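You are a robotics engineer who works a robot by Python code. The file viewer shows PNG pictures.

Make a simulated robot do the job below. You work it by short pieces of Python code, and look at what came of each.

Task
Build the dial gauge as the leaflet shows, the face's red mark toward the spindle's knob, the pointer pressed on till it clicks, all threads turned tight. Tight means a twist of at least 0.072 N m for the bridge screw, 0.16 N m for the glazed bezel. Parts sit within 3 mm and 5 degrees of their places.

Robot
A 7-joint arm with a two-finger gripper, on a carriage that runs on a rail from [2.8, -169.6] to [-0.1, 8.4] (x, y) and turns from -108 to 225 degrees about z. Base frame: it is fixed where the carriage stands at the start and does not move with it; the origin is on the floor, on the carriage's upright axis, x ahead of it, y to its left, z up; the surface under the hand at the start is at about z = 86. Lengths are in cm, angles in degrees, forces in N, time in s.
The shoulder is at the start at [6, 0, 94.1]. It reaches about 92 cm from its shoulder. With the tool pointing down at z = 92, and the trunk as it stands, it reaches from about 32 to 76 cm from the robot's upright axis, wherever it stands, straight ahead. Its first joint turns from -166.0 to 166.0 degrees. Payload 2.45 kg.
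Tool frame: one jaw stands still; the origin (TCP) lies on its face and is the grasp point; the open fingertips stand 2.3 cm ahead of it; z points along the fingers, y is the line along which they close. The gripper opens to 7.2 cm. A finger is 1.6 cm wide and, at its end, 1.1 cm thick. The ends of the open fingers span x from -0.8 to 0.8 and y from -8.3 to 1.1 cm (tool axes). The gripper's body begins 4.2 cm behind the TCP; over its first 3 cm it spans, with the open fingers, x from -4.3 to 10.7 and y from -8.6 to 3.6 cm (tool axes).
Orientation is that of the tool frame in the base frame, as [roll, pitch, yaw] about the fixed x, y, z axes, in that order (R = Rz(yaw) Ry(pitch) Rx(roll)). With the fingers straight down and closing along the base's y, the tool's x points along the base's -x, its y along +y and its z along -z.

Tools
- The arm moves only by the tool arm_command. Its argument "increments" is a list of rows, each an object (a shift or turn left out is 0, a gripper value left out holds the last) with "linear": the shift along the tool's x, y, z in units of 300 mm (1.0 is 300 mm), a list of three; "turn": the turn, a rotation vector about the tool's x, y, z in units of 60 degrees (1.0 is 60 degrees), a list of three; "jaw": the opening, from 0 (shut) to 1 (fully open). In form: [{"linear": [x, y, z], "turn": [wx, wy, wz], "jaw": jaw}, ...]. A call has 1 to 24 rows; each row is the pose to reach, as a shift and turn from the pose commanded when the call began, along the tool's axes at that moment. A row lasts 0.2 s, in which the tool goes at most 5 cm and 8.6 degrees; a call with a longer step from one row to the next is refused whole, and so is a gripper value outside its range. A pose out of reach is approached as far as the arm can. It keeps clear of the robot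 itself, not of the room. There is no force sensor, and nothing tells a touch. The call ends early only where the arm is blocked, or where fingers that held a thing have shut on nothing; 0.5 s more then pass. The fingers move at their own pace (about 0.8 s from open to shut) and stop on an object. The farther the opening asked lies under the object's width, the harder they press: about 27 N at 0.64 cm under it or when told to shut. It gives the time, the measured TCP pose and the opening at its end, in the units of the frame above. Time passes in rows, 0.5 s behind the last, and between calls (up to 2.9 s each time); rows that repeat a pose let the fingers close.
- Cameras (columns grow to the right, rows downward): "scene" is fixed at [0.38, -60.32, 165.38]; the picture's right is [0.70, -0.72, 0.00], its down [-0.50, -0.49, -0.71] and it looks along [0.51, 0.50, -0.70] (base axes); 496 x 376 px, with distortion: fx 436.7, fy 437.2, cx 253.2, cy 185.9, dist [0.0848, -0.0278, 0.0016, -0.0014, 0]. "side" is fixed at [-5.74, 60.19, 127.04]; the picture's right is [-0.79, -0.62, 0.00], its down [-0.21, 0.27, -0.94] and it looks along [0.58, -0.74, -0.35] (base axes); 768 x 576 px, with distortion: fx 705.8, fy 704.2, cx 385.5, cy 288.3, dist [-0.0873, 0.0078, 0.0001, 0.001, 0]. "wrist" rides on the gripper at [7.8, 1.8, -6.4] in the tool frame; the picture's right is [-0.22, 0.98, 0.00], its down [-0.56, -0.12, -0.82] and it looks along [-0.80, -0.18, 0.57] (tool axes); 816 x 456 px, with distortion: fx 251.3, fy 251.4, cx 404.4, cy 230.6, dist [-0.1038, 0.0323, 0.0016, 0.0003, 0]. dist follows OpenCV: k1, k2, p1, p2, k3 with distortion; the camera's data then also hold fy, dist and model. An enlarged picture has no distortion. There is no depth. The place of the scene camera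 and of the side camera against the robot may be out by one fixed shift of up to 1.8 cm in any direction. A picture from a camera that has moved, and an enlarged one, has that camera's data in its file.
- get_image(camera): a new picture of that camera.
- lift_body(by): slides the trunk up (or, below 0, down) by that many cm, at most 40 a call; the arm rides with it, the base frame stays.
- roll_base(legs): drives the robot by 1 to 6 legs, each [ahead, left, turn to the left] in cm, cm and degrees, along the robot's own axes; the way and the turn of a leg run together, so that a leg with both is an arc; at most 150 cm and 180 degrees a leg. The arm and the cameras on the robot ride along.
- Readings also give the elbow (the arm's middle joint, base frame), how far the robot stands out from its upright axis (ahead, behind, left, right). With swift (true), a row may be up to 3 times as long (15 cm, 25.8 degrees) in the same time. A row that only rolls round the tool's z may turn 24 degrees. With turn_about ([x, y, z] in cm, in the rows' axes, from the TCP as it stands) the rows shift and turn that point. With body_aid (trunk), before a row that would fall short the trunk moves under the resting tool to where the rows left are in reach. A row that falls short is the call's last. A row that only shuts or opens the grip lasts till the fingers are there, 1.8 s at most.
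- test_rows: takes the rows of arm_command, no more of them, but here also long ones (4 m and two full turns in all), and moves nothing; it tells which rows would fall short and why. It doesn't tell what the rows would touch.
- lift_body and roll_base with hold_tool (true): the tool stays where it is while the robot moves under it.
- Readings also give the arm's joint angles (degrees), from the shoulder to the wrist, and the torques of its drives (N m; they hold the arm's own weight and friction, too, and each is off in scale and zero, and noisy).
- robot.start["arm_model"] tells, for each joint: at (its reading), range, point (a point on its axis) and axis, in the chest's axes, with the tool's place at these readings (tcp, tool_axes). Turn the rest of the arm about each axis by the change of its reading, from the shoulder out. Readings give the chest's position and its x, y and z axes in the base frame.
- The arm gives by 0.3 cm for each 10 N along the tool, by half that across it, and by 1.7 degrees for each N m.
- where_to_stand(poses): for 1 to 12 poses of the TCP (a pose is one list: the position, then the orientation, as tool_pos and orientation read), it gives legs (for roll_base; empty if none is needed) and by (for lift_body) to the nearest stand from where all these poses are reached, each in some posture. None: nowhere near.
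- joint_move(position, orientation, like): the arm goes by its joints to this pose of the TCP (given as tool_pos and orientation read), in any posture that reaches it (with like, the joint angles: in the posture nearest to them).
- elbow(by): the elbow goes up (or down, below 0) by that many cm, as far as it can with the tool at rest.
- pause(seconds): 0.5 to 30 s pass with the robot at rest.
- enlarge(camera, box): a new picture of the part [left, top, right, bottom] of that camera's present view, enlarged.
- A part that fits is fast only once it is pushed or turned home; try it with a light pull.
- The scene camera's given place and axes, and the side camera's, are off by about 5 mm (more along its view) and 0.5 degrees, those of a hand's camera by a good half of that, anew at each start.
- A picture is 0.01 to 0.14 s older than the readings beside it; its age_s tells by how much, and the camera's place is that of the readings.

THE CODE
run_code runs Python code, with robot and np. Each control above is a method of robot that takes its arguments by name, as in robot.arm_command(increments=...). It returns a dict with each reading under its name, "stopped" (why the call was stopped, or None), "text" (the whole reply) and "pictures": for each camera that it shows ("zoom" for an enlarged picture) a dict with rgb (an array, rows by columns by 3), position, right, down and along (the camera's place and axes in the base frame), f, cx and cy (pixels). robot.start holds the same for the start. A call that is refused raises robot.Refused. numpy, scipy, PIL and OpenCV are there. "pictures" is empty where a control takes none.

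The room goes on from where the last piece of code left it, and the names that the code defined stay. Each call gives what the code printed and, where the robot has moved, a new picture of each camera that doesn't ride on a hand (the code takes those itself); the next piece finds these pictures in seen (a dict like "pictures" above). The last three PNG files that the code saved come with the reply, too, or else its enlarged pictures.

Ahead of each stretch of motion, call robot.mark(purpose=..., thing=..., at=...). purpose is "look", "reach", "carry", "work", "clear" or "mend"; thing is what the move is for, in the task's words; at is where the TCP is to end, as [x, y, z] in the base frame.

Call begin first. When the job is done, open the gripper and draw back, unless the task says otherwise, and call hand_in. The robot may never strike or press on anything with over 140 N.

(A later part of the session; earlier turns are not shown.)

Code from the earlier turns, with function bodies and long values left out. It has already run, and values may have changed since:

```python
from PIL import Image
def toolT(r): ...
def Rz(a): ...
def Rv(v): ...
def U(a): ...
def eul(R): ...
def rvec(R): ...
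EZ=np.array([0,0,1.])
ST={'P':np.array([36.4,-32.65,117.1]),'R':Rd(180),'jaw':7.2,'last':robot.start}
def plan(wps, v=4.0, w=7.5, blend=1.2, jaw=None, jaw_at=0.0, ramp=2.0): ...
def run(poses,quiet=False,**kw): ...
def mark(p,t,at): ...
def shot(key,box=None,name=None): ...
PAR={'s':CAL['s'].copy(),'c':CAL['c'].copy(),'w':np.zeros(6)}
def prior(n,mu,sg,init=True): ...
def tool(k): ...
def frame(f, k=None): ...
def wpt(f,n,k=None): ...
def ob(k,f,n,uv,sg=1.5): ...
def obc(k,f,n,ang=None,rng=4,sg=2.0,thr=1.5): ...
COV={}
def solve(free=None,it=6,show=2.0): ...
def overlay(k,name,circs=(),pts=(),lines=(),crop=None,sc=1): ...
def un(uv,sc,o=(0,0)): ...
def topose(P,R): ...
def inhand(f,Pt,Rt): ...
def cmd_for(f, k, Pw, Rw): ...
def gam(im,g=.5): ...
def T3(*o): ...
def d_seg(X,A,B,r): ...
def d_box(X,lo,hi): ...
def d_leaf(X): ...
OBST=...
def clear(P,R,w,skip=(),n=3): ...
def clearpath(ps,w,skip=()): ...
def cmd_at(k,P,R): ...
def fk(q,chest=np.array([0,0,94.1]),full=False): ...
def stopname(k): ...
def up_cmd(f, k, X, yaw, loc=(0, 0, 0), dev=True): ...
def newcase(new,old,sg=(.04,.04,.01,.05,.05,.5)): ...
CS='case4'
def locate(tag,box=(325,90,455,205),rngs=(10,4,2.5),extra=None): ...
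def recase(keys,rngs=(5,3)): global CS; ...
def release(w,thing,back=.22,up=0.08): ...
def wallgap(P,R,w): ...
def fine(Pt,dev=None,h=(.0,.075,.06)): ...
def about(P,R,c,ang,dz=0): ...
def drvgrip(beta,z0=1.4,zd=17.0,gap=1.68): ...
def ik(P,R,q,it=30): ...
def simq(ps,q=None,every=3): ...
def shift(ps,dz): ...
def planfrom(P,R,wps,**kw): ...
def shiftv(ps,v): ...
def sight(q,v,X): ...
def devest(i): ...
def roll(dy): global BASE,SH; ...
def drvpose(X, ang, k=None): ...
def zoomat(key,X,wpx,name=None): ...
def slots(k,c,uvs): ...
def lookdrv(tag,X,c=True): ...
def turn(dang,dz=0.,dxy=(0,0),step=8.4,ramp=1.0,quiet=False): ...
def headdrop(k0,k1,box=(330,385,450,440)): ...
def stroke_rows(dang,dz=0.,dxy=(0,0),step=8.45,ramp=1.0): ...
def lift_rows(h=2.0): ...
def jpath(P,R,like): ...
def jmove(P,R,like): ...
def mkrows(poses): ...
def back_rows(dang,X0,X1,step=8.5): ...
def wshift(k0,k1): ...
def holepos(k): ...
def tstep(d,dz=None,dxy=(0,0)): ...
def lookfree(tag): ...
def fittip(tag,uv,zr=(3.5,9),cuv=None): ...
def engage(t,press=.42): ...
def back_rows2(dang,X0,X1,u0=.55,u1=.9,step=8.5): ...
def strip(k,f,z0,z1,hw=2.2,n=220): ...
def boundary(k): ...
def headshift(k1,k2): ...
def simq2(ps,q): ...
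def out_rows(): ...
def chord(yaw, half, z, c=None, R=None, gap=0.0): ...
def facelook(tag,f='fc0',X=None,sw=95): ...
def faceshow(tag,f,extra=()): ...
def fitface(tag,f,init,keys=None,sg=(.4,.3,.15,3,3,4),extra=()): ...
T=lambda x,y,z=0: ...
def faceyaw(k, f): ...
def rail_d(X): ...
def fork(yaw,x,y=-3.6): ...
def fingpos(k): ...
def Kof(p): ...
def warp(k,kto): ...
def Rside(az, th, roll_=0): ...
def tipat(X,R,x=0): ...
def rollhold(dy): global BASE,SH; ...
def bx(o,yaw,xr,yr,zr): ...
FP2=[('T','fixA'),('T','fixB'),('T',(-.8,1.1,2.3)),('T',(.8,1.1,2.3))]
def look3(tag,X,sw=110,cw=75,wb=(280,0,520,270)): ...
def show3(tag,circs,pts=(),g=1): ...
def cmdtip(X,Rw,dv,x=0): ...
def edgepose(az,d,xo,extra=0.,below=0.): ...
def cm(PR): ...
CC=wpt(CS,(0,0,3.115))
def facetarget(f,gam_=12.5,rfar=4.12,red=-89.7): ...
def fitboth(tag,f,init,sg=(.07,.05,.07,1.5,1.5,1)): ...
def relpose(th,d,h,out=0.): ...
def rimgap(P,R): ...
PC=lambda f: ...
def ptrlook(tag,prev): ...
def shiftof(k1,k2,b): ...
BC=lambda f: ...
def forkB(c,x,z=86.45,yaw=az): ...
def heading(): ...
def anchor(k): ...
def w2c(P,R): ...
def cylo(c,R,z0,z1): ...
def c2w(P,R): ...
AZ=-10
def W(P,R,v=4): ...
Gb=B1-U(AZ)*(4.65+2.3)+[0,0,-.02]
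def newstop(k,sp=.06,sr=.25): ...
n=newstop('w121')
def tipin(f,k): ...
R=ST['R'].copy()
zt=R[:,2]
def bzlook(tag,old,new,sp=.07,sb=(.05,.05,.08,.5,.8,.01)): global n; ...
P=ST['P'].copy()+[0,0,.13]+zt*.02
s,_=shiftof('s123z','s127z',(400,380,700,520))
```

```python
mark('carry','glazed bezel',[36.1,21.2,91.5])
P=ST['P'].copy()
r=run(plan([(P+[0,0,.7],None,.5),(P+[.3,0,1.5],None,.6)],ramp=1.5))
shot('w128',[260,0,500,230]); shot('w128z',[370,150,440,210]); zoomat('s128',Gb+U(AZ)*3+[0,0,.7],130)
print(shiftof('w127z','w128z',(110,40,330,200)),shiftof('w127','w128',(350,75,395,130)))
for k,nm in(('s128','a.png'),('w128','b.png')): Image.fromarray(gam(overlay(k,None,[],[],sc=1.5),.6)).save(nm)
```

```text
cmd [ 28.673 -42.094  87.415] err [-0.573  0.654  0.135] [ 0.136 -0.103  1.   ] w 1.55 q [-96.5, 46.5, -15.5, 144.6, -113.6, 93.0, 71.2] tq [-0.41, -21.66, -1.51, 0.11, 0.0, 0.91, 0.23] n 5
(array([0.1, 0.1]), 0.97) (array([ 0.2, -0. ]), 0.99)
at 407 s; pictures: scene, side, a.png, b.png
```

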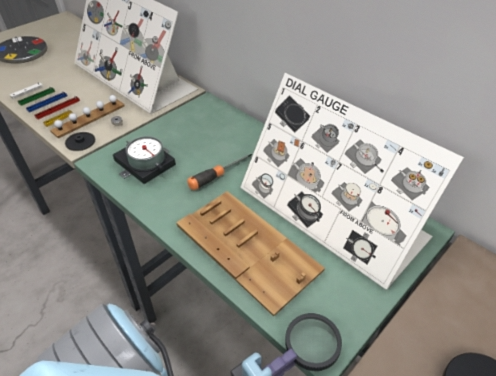

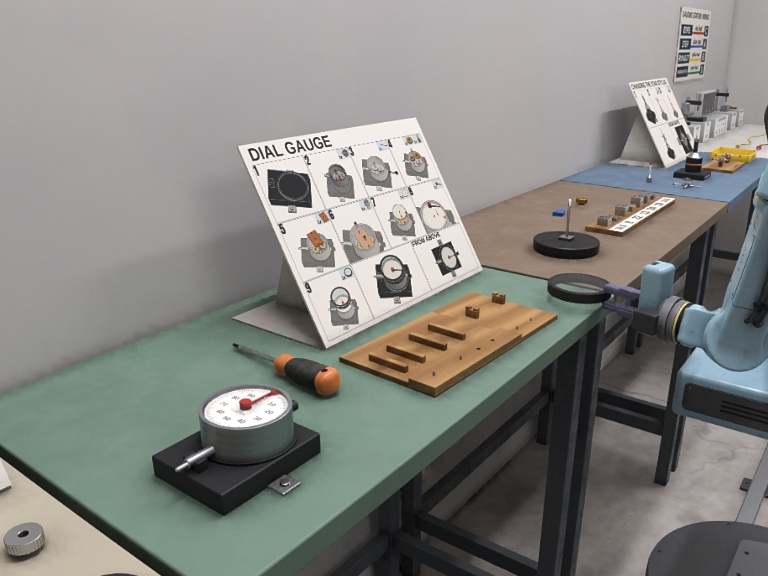

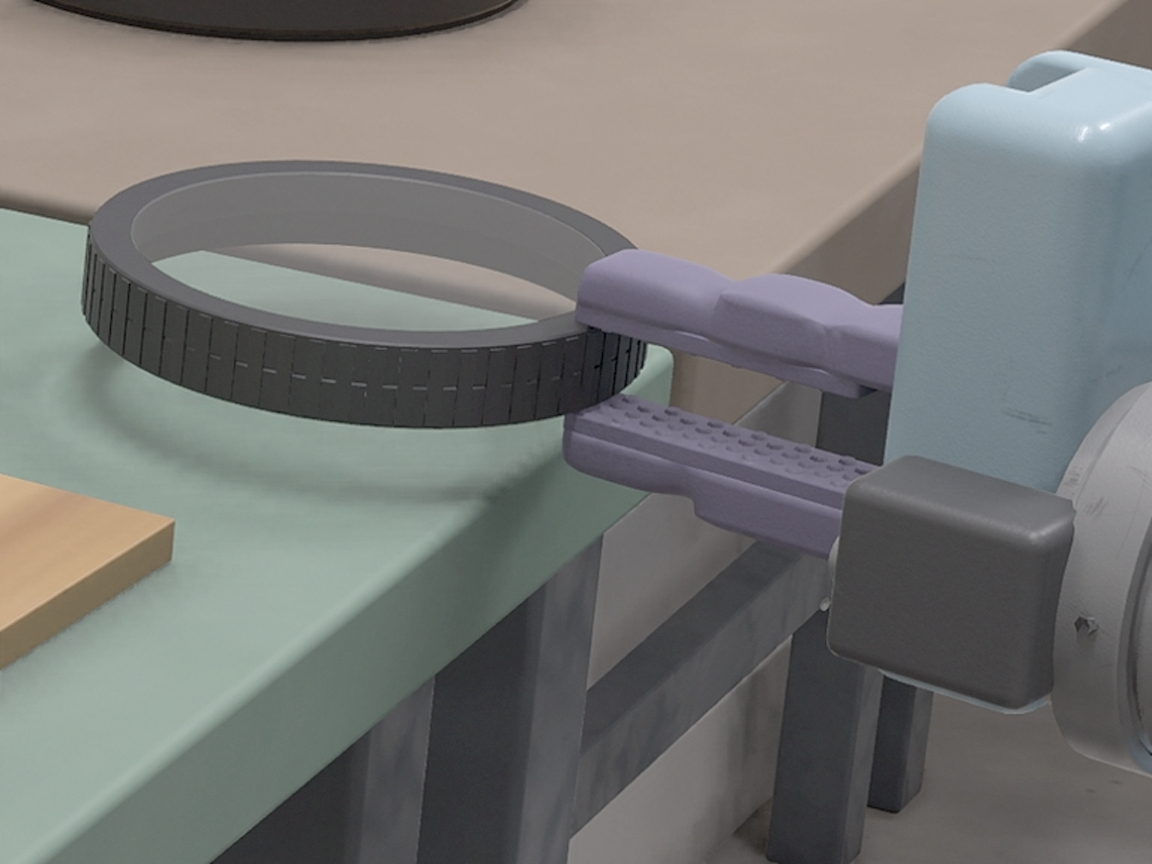

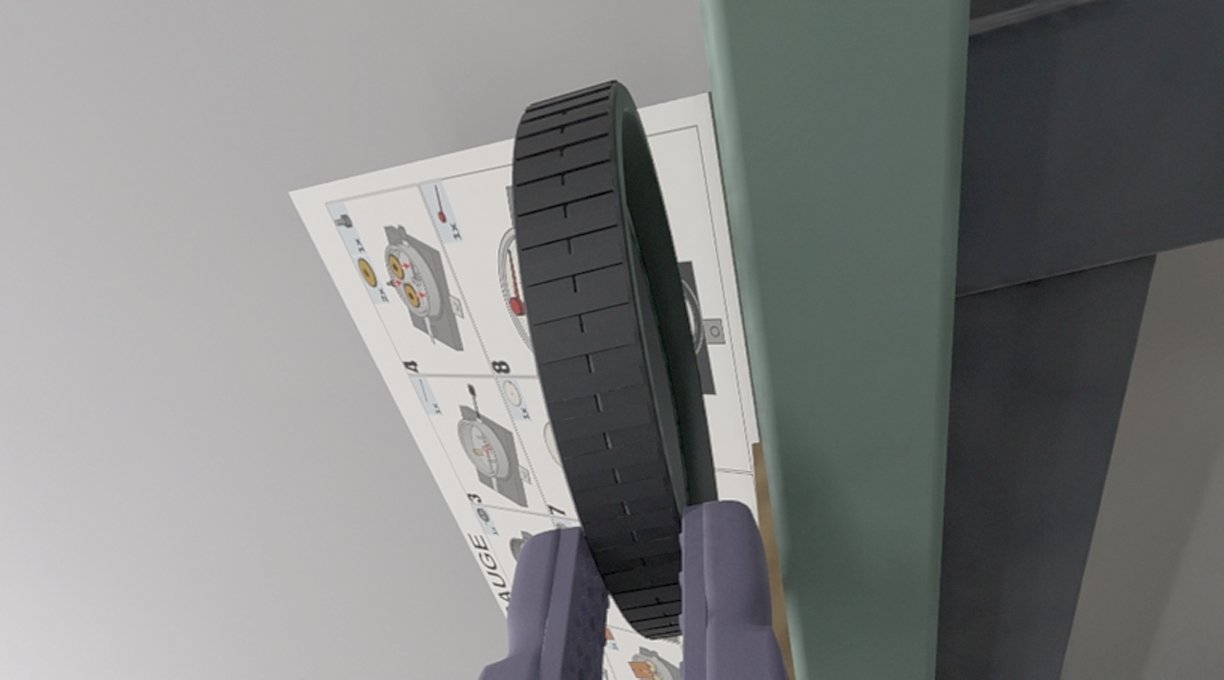

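```python
Pt,Rt=tool('w127'); h=inhand('bz8',Pt,Rt); print(h)
prior('Hbz',h,[.04,.03,.03,.3,.3,.3]); d0=PAR[n].copy(); n=stopname('w128'); PAR[n][:]=d0; prior(n,d0,[.07]*3+[.2]*3)
print(PAR['bzb'],PAR['bzo'],PAR['rimo'],PAR['rimi'])
prior('bzs',[0,0,.02,4.62],[1e-3,1e-3,.01,.1])
shot('w128t',[355,18,405,62])
zoomat('s128c',CC,170); zoomat('c128c',CC,70); recase(['s128c','c128c']); print(CS,PAR[CS])
Image.fromarray(gam(overlay('w128t',None,BC('Hbz')+[('Hbz','bzs')],[],sc=1.5),.4)).save('a.png')
overlay('s128c','b.png',[(CS,'rimo'),(CS,'rimi')],sc=1.5); overlay('c128c','c.png',[(CS,'rimo'),(CS,'rimi')],sc=2);
```

```text
[ -0.117  -0.086   7.014 -89.06    0.077 100.524]
[0.    0.    0.02  5.007] [0.    0.    1.574 5.001] [-0.     0.     3.678  4.59 ] [ 0.    -0.     3.727  4.208]
case13 [43.052 19.961 88.434 -0.058 -0.031 90.292]
at 407 s; pictures: a.png, b.png, c.png
```

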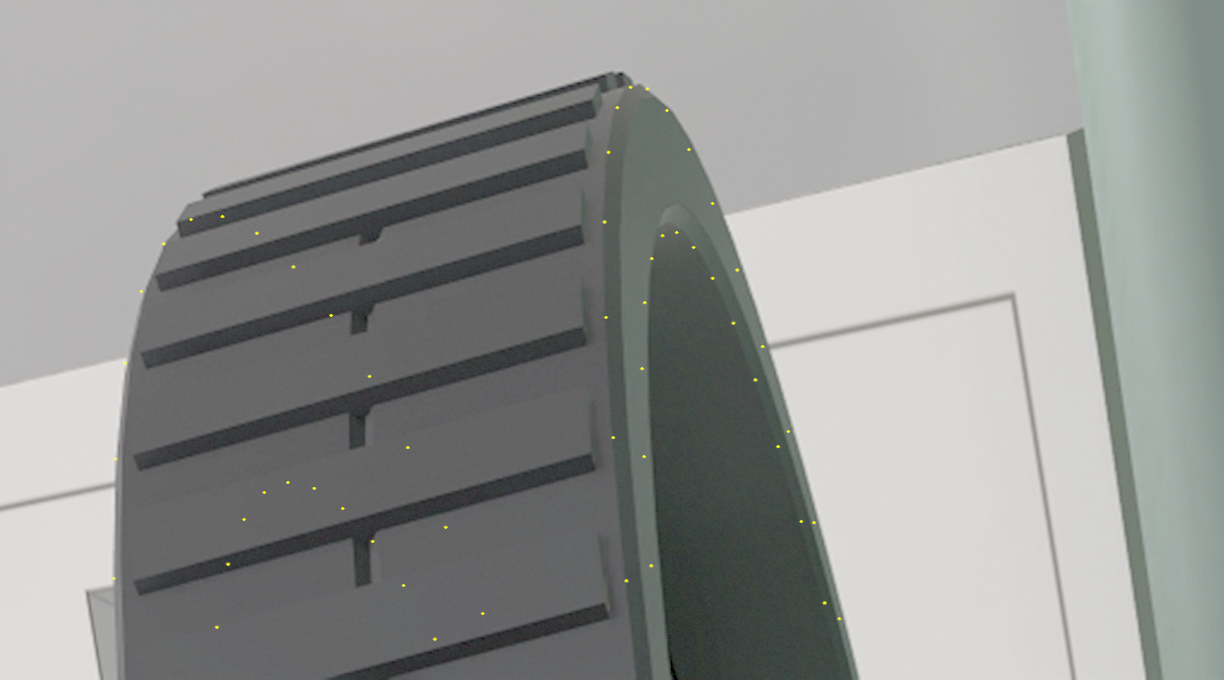

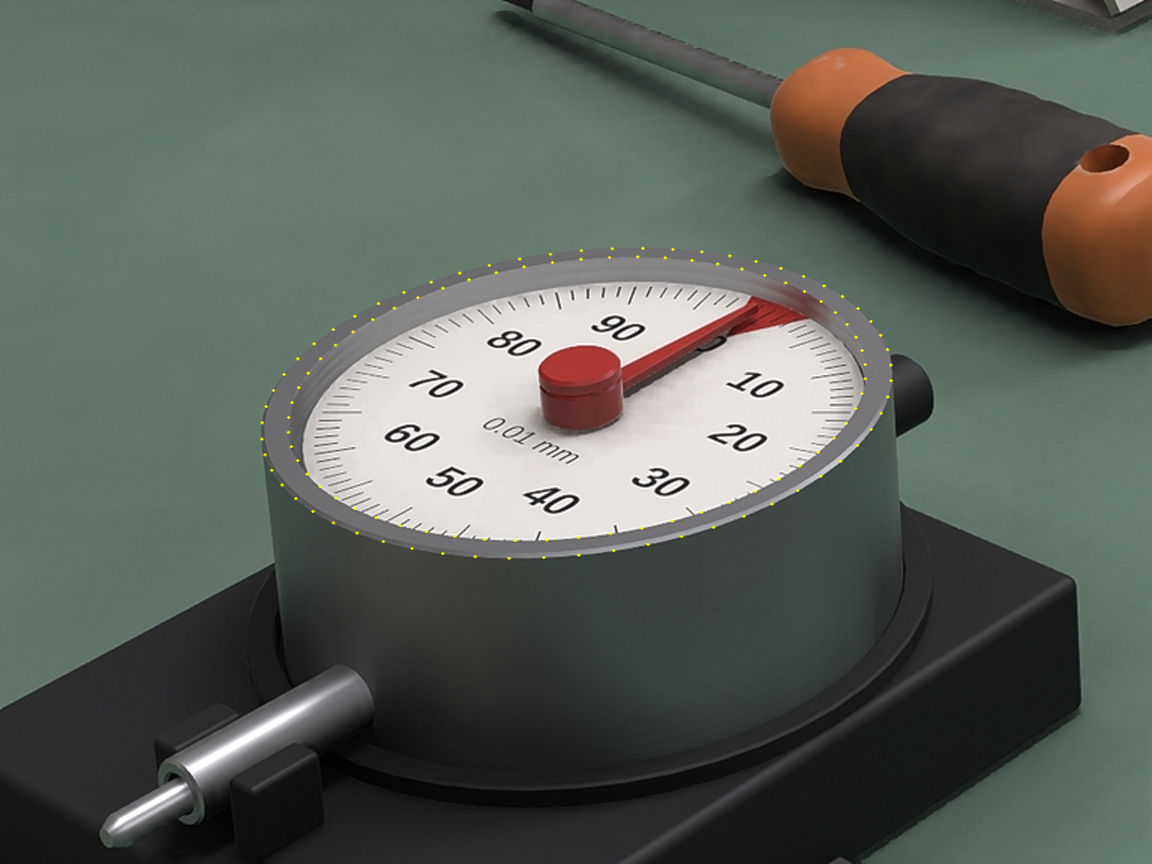

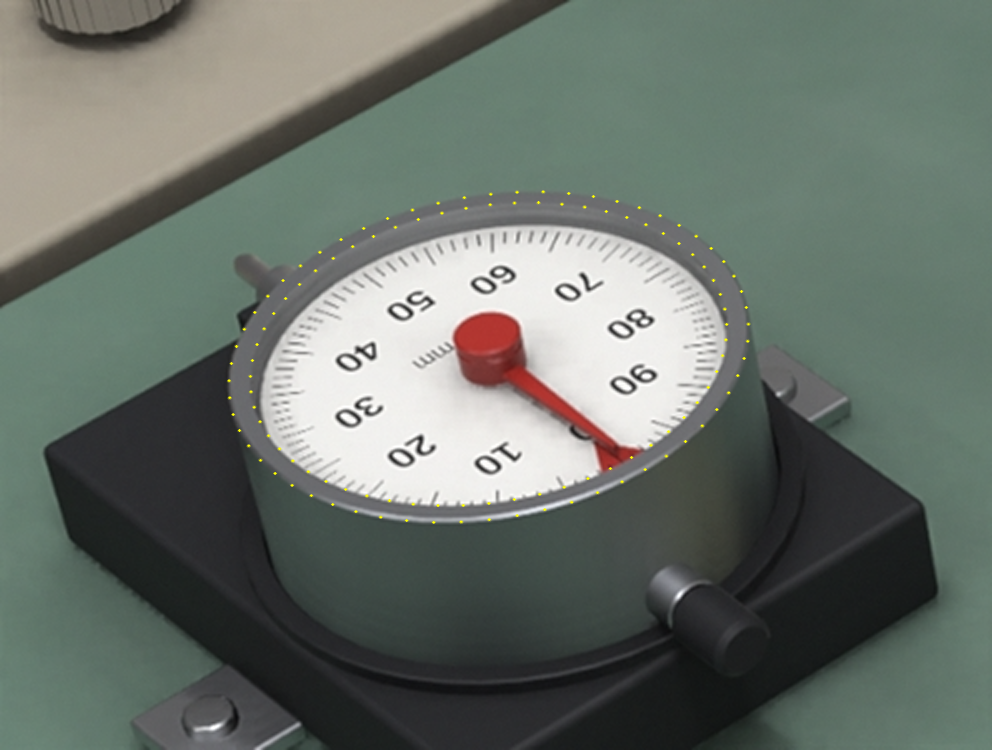

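```python
PAR['bzs'][3]=4.645; prior('bzs',[0,0,.02,4.645],[1e-3,1e-3,.01,.02])
OBST.pop('bezel')
P=ST['P'].copy()
ps=plan([(P+[1.5,0,3],None,1.5),(P+[7.9,0,6.9],None,2)],ramp=3)
for p in ps[::2]:
    Pw,Rw=c2w(p[0],p[1]); print(Pw,clear(Pw,Rw,1.55,n=2))
print(min(clear(Pw+[-dy*.0163,dy,0],Rw,1.55,n=1) for dy in range(0,66,2)))
mark('carry','glazed bezel',[36.1,21.2,91.5])
r=run(ps)
roll(62.6)
print(ST['last']['tool_pos'],ST['last']['orientation'],ST['P'],ST['last']['gripper_width'],heading())
zoomat('s129',CC+[-1,0,2],170); zoomat('c129',CC+[-1,0,2],70); shot('w129',[260,0,500,230]); shot('w129z',[370,150,440,210])
print(shiftof('w127z','w129z',(110,40,330,200)),shiftof('w127','w129',(350,75,395,130)))
n=stopname('w129'); Pm,Rm=toolT(ST['last']); d0=np.r_[Pm-ST['P']+[-.17,-.05,-.08],rvec(Rm@ST['R'].T)+[0,-.1,-.9]]; PAR[n][:]=d0; prior(n,d0,[.3]*3+[.4]*3)
RC=lambda:[(CS,'rimo'),(CS,'rimi')]
show3('129',BC('Hbz')+RC(),g=.7)
```

```text
[ 28.007 -41.391  87.602] [(0.46, 'fix', 'table'), (3.21, 'mov', 'table')]
[ 29.    -41.374  89.326] [(2.18, 'fix', 'table'), (4.9, 'body', 'table')]
[ 31.546 -41.331  91.659] [(4.03, 'body', 'table'), (4.26, 'box', 'table')]
[ 34.622 -41.279  93.549] [(4.67, 'cam', 'table'), (4.96, 'flange', 'table')]
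[ 35.783 -41.259  94.257] [(5.01, 'cam', 'table'), (5.06, 'flange', 'table')]
[(1.64, 'fix', 'case')]
cmd [ 36.573 -42.094  94.315] err [-0.703  0.864  0.185] [ 0.235 -0.12   1.   ] w 1.55 q [-90.5, 35.3, -26.0, 142.5, -125.8, 88.7, 61.6] tq [-0.74, -18.9, -1.73, -4.69, -0.15, 0.81, 0.26] n 9
rolled [-0.84 62.53  0.  ] [0.1, -5.3, 1.0] None 412.9 [-0.484  0.328  0.013  0.067 -0.106  0.444]
[34.84, 21.5, 94.52] [-90.2, 0.0, -99.4] [35.733 20.436 94.315] 1.55 1.140263532221317
(array([-0.1,  0.2]), 0.96) (array([ 0.2, -0. ]), 0.99)
at 413 s; pictures: scene, side, a.png, b.png, c.png
```

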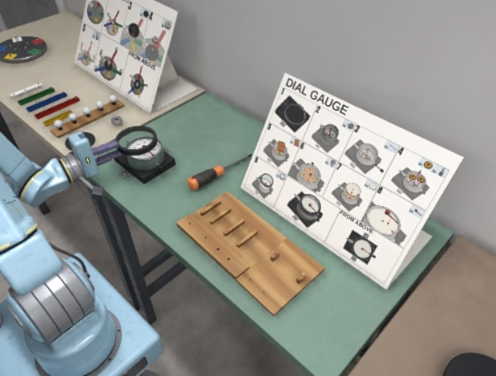

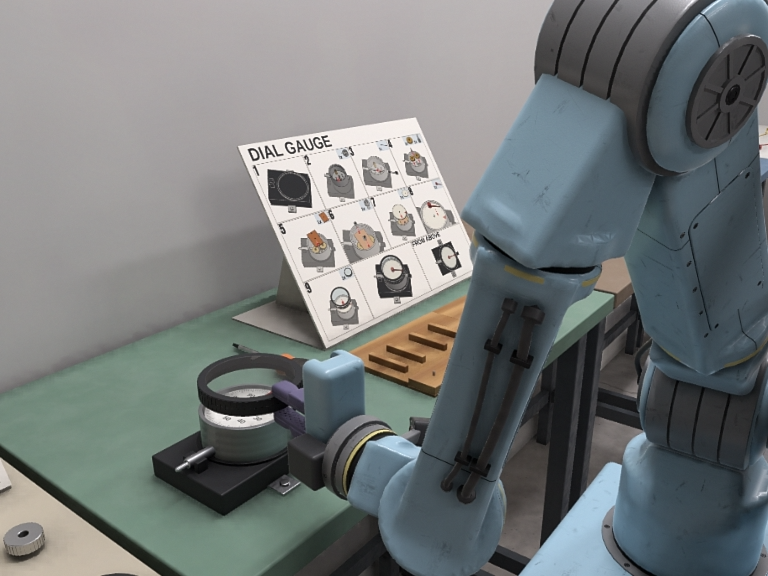

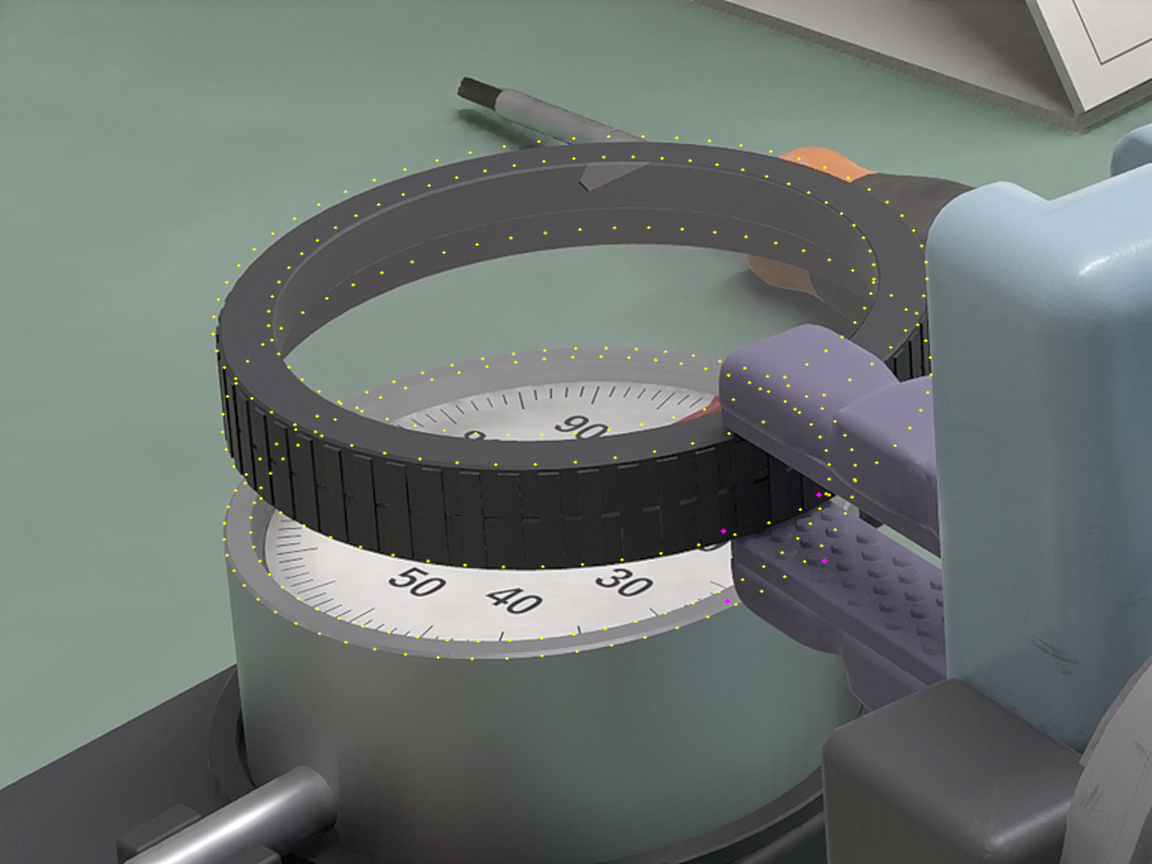

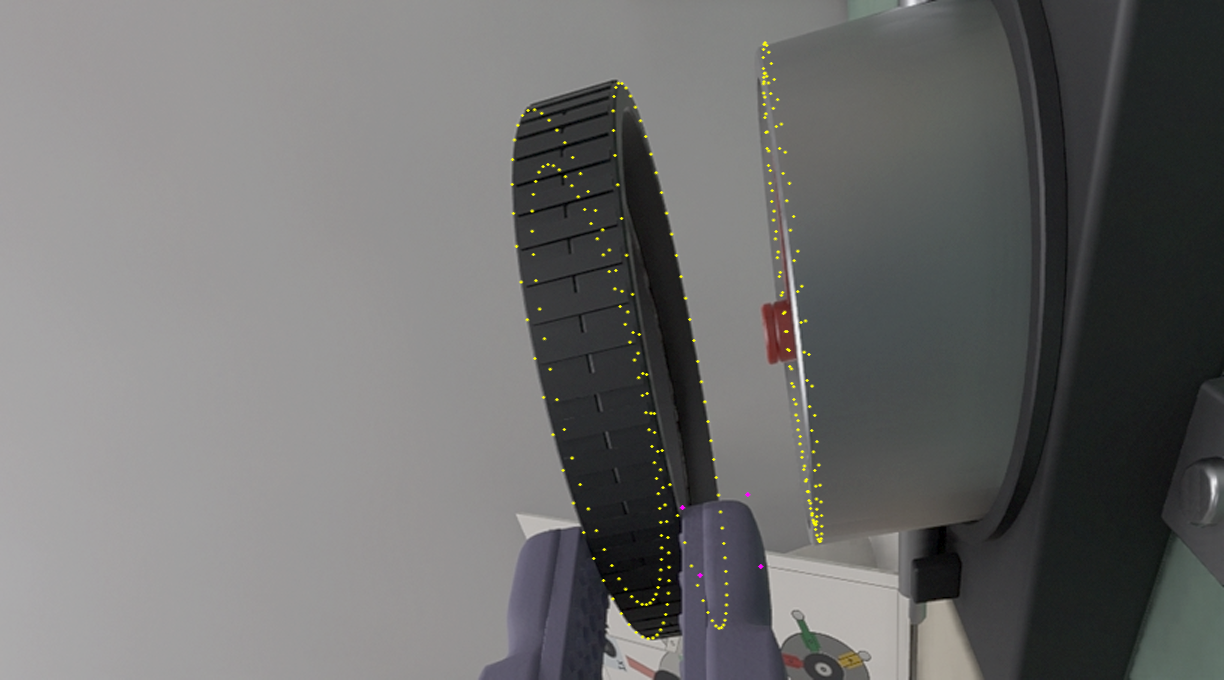

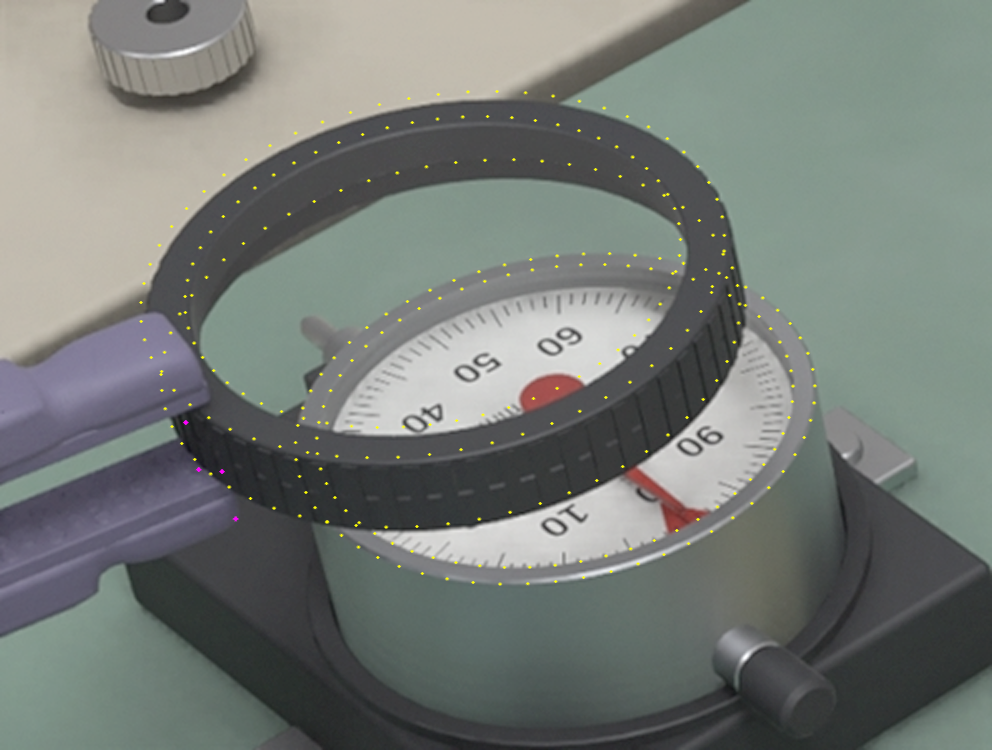

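```python
def fitbz(tag,H='Hbz',rngs=(7,4,3),wr=True):
    n=stopname('w'+tag)
    for rng in rngs:
        obc('s'+tag,H,'bzo',ang=ANGS(H,'s'+tag,-100,150,5),rng=rng); obc('s'+tag,H,'bzi',ang=ANGS(H,'s'+tag,-130,150,5),rng=rng); obc('s'+tag,H,'bzb',ang=ANGS(H,'s'+tag,80,158,4),rng=rng)
        obc('c'+tag,H,'bzo',ang=ANGS(H,'c'+tag,-160,125,5),rng=rng*.7); obc('c'+tag,H,'bzi',ang=ANGS(H,'c'+tag,-170,125,5),rng=rng*.7); obc('c'+tag,H,'bzb',ang=ANGS(H,'c'+tag,205,300,4),rng=rng*.7)
        obc('w'+tag,H,'bzo',ang=ANGS(H,'w'+tag,185,262,3),rng=3)
        solve([n,H],show=3)
    P,R=frame(H,'w'+tag); print(PAR[n],COV[n],PAR[H]); print('bezel',topose(P,R),'off',P-wpt(CS,(0,0,3.73)))
def ANGS(f,k,a,b,s):
    R=frame(f,k)[1]; return np.arange(a,b,s)-np.degrees(np.arctan2(R[1,0],R[0,0]))
fitbz('129')
show3('129',BC('Hbz')+RC()+[('Hbz','bzs')],g=.7)
```

```text
[-1.038  0.92   0.028  0.026  0.084  0.176] [0.032 0.056 0.024 0.178 0.215 0.395] [ -0.119  -0.079   7.016 -89.14    0.025 100.523]
bezel [41.62  20.215 94.377 -0.212 -0.464  0.215] off [-1.43   0.25   2.214]
at 413 s; pictures: a.png, b.png, c.png
```

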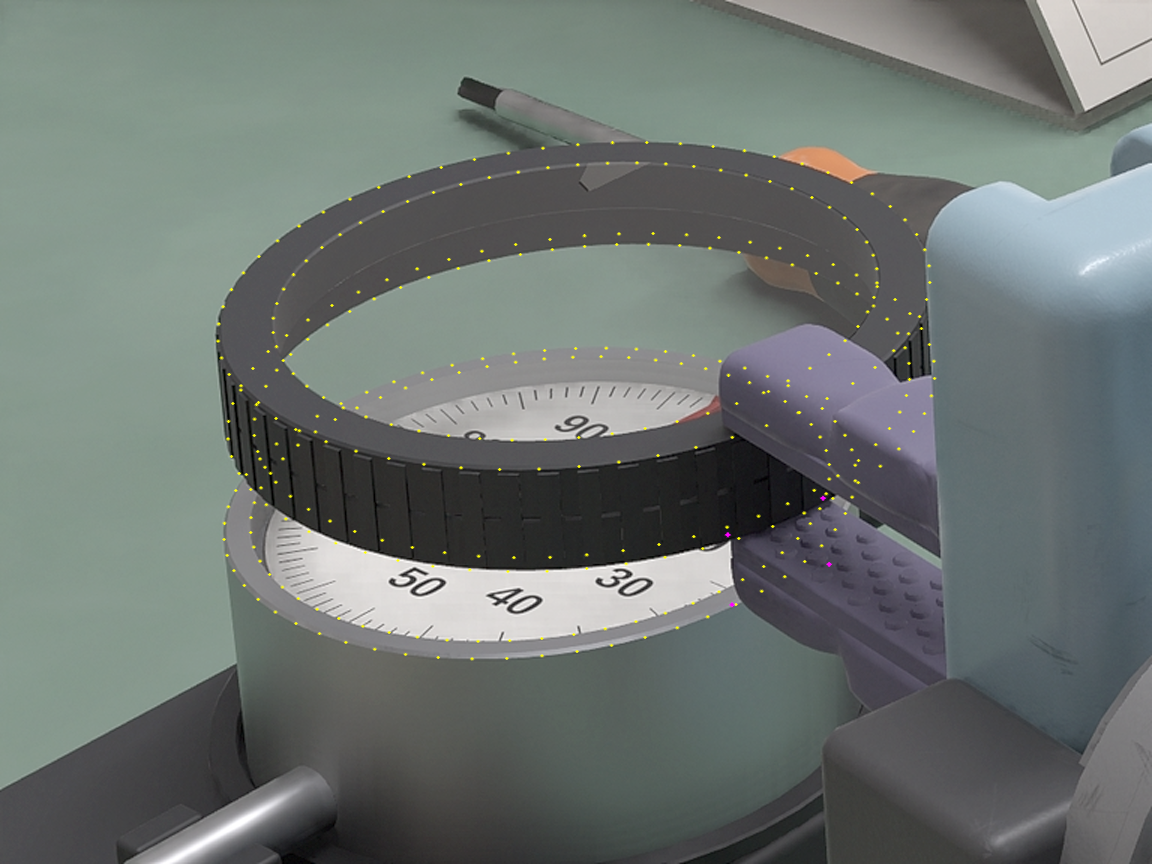

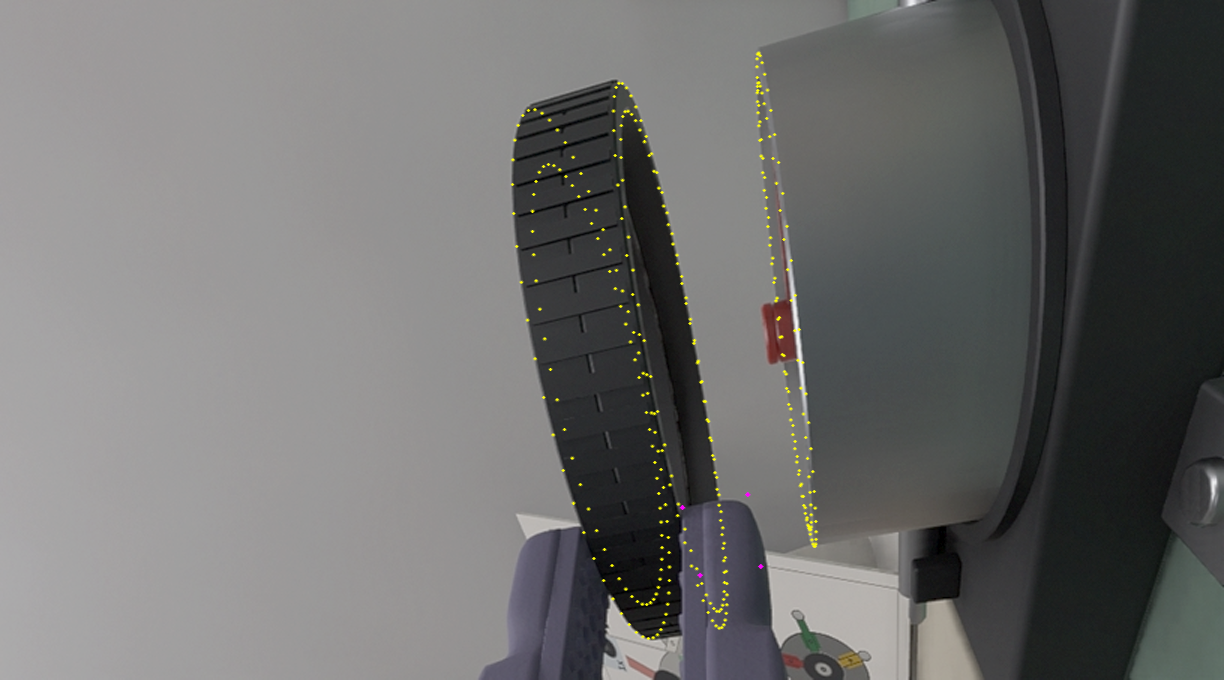

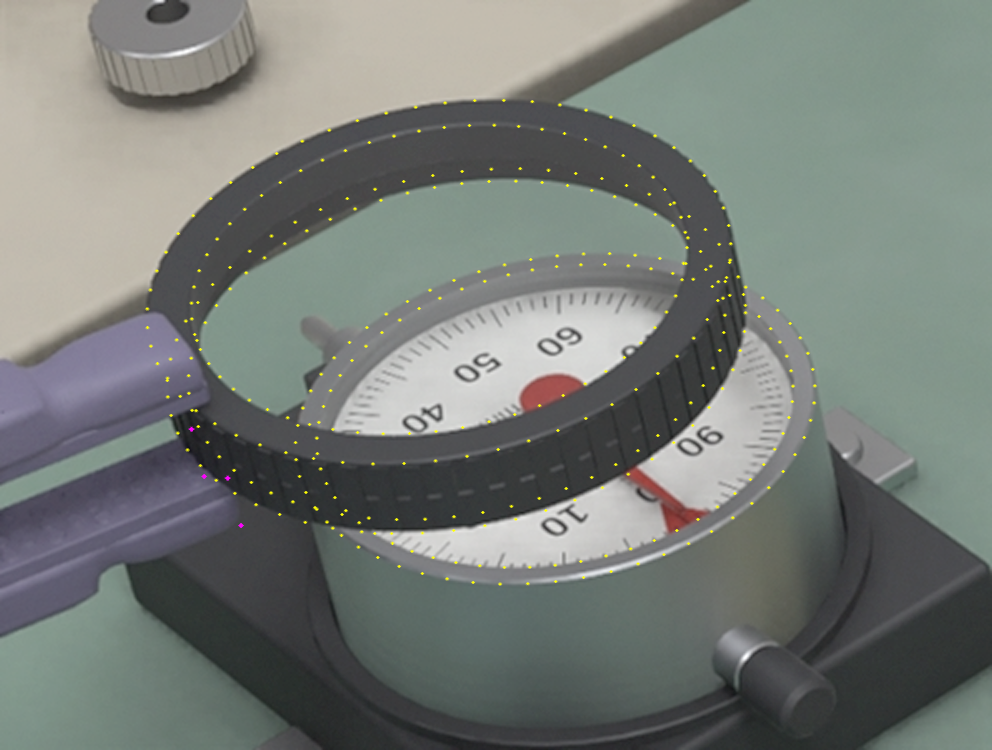

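```python
RT=wpt(CS,(0,0,3.73)); print(RT)
def bzcmd(k,dz,th,f=0,lat=0,H='Hbz'):
    R0=frame(H,k)[1]; yaw=topose(np.zeros(3),R0)[5]
    Rw=Rv(U(AZ+90)*th)@Rz(yaw); return cmd_for(H,k,RT+EZ*dz+U(AZ)*f+U(AZ+90)*lat,Rw)
A=bzcmd('w129',.55,4,f=.05); Am=bzcmd('w129',1.2,3,f=-.1)
print(A[0]-ST['P'],eul(A[1]))
r=run(plan([(Am[0],Am[1],.8),(A[0],A[1],.4)],w=2,ramp=1.5))
def bzshot(tag,sp=.1):
    global n
    d0=PAR[n].copy()
    zoomat('s'+tag,CC+[-.5,0,.5],150); zoomat('c'+tag,CC+[-.5,0,.5],62); shot('w'+tag,[260,0,500,230]); shot('w'+tag+'z',[370,150,440,210])
    n=stopname('w'+tag); PAR[n][:]=d0; prior(n,d0,[sp]*3+[.25]*3)
    try: print('slip',shiftof('w129z','w'+tag+'z',(110,40,330,200)),shiftof('w129','w'+tag,(350,75,395,130)))
    except Exception as e: print('slip ?',e)
bzshot('130'); fitbz('130'); show3('130',BC('Hbz')+RC()+[('Hbz','bzs')],g=.7)
```

```text
[43.05  19.965 92.164]
[ 1.498 -0.262 -1.114] [ -94.772   -0.049 -100.497]
cmd [37.231 20.174 93.202] err [-0.901  0.936  0.068] [ 0.296 -0.329  0.996] w 1.55 q [-86.6, 34.7, -24.8, 141.9, -126.5, 83.9, 63.3] tq [-0.65, -19.38, -1.37, -4.19, -0.07, 0.94, 0.24] n 5
slip (array([-0.5, -0.6]), 0.94) (array([0.1, 0. ]), 0.99)
[-0.992  0.962  0.067  0.093 -0.336  0.207] [0.014 0.03  0.013 0.09  0.103 0.239] [ -0.119  -0.08    7.015 -89.101   0.043 100.527]
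bezel [43.148 20.004 92.804  0.765  3.479  0.267] off [0.098 0.039 0.64 ]
at 414 s; pictures: scene, side, a.png, b.png, c.png
```

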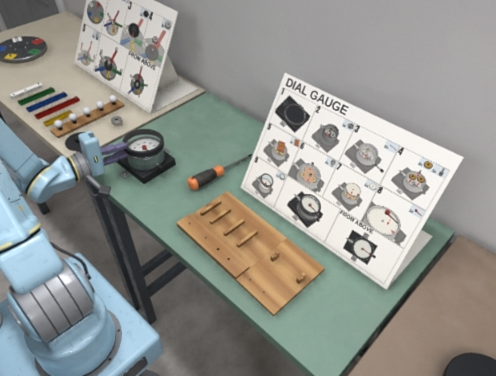

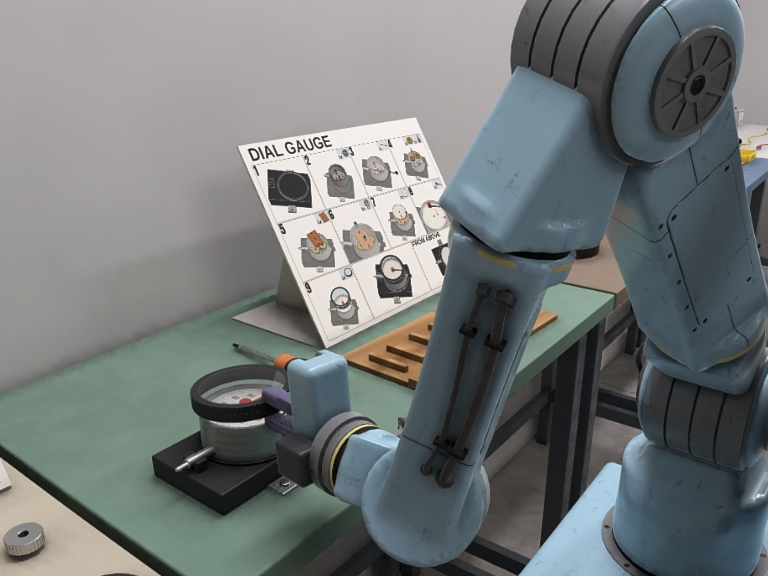

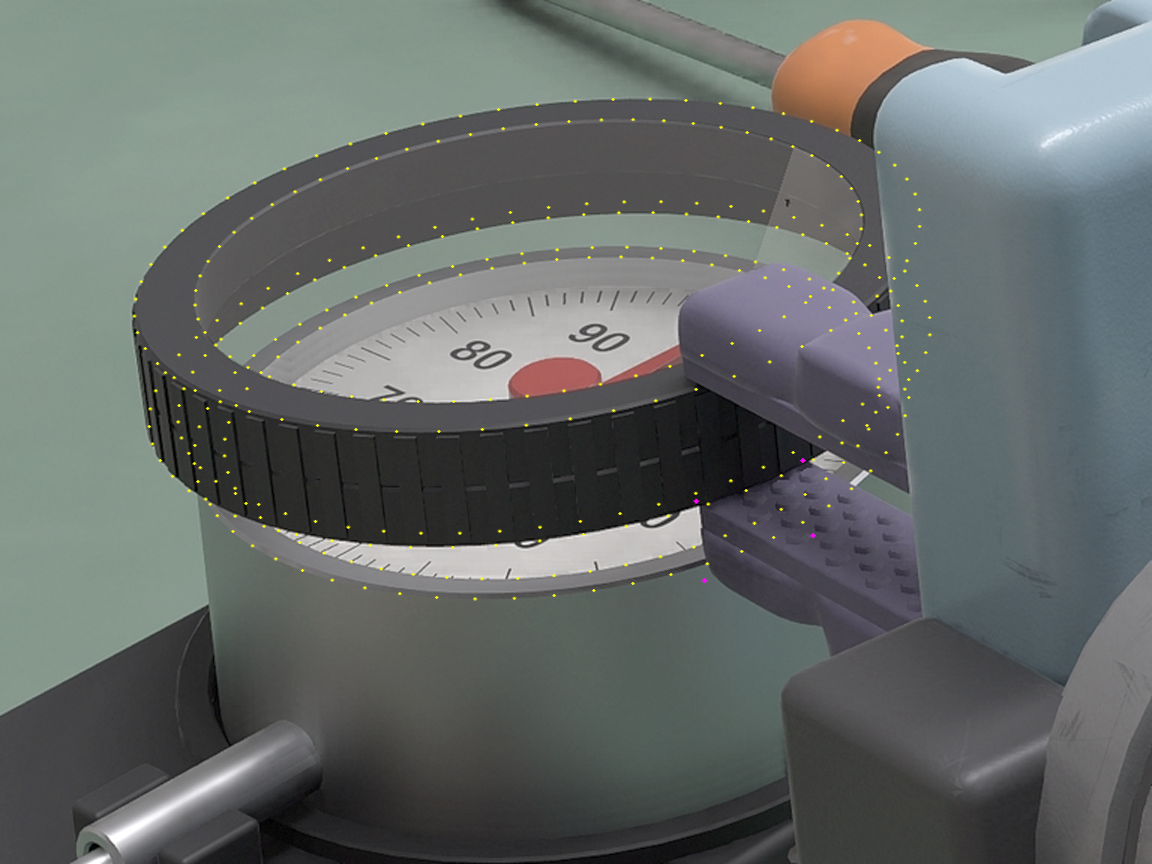

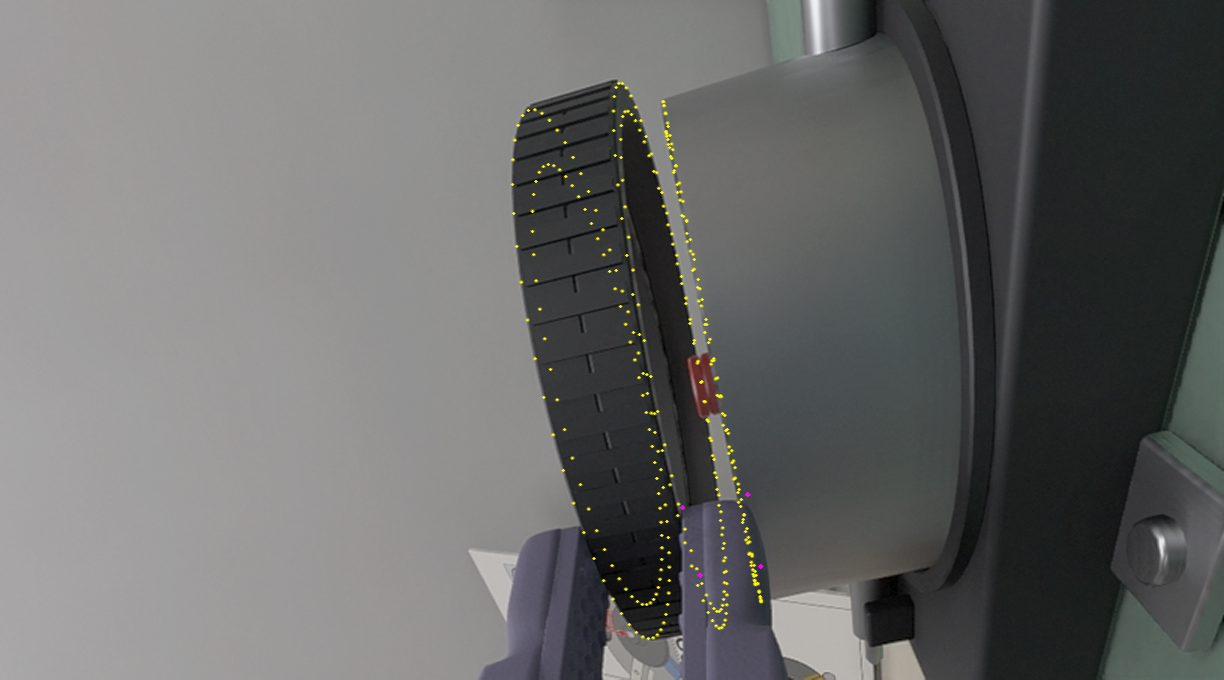

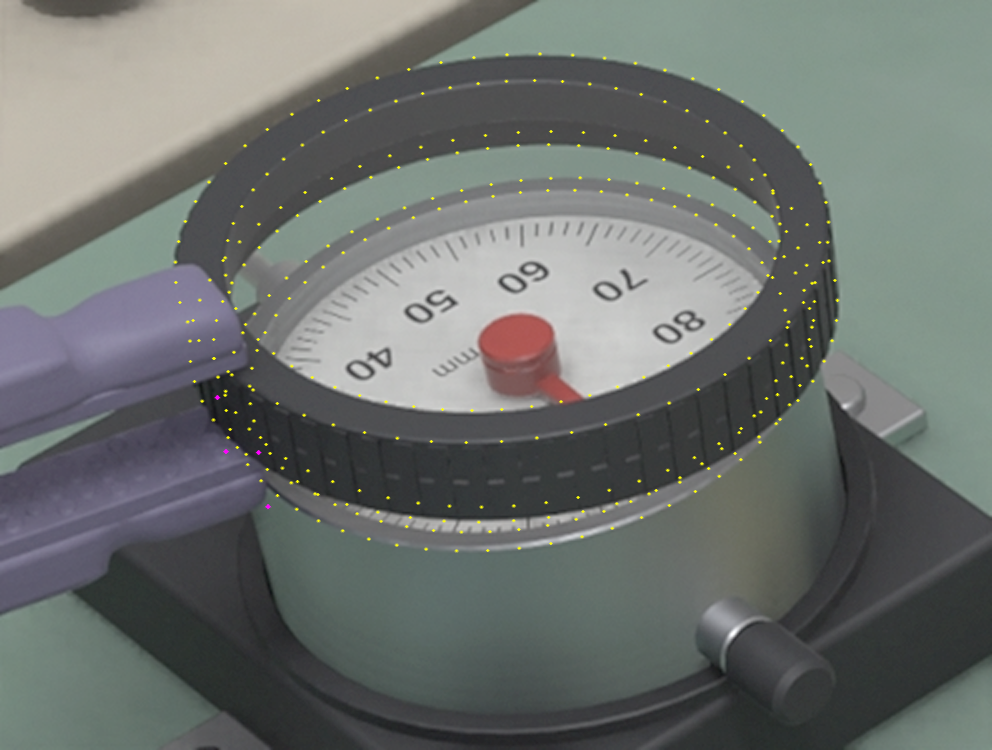

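```python
ps=[bzcmd('w130',dz,th,f=f)+(None,) for dz,th,f in[(.4,3.6,.0),(.15,3.6,-.02),(-.05,3.2,-.04),(-.18,2.,-.04),(-.28,.8,-.03),(-.35,0,-.02)]]
r=run(ps)
bzshot('131'); fitbz('131'); show3('131',BC('Hbz')+RC()+[('Hbz','bzs')],g=.7)
```

```text
cmd [37.098 20.142 91.776] err [-0.848  0.888  0.024] [ 0.06  -0.125  1.094] w 1.55 q [-87.0, 39.6, -24.8, 141.9, -127.9, 87.4, 66.5] tq [-1.88, -21.25, -1.81, -3.01, 0.1, 0.89, 0.23] n 6
slip (array([-0.1, -0.6]), 0.96) (array([-0.3,  0.4]), 0.98)
[-0.982  1.008 -0.018  0.077  0.033  0.245] [0.012 0.03  0.013 0.082 0.096 0.239] [ -0.119  -0.08    7.015 -89.118   0.025 100.53 ]
bezel [43.041 20.019 91.684 -0.025  0.388  0.297] off [-0.009  0.054 -0.48 ]
at 416 s; pictures: scene, side, a.png, b.png, c.png
```

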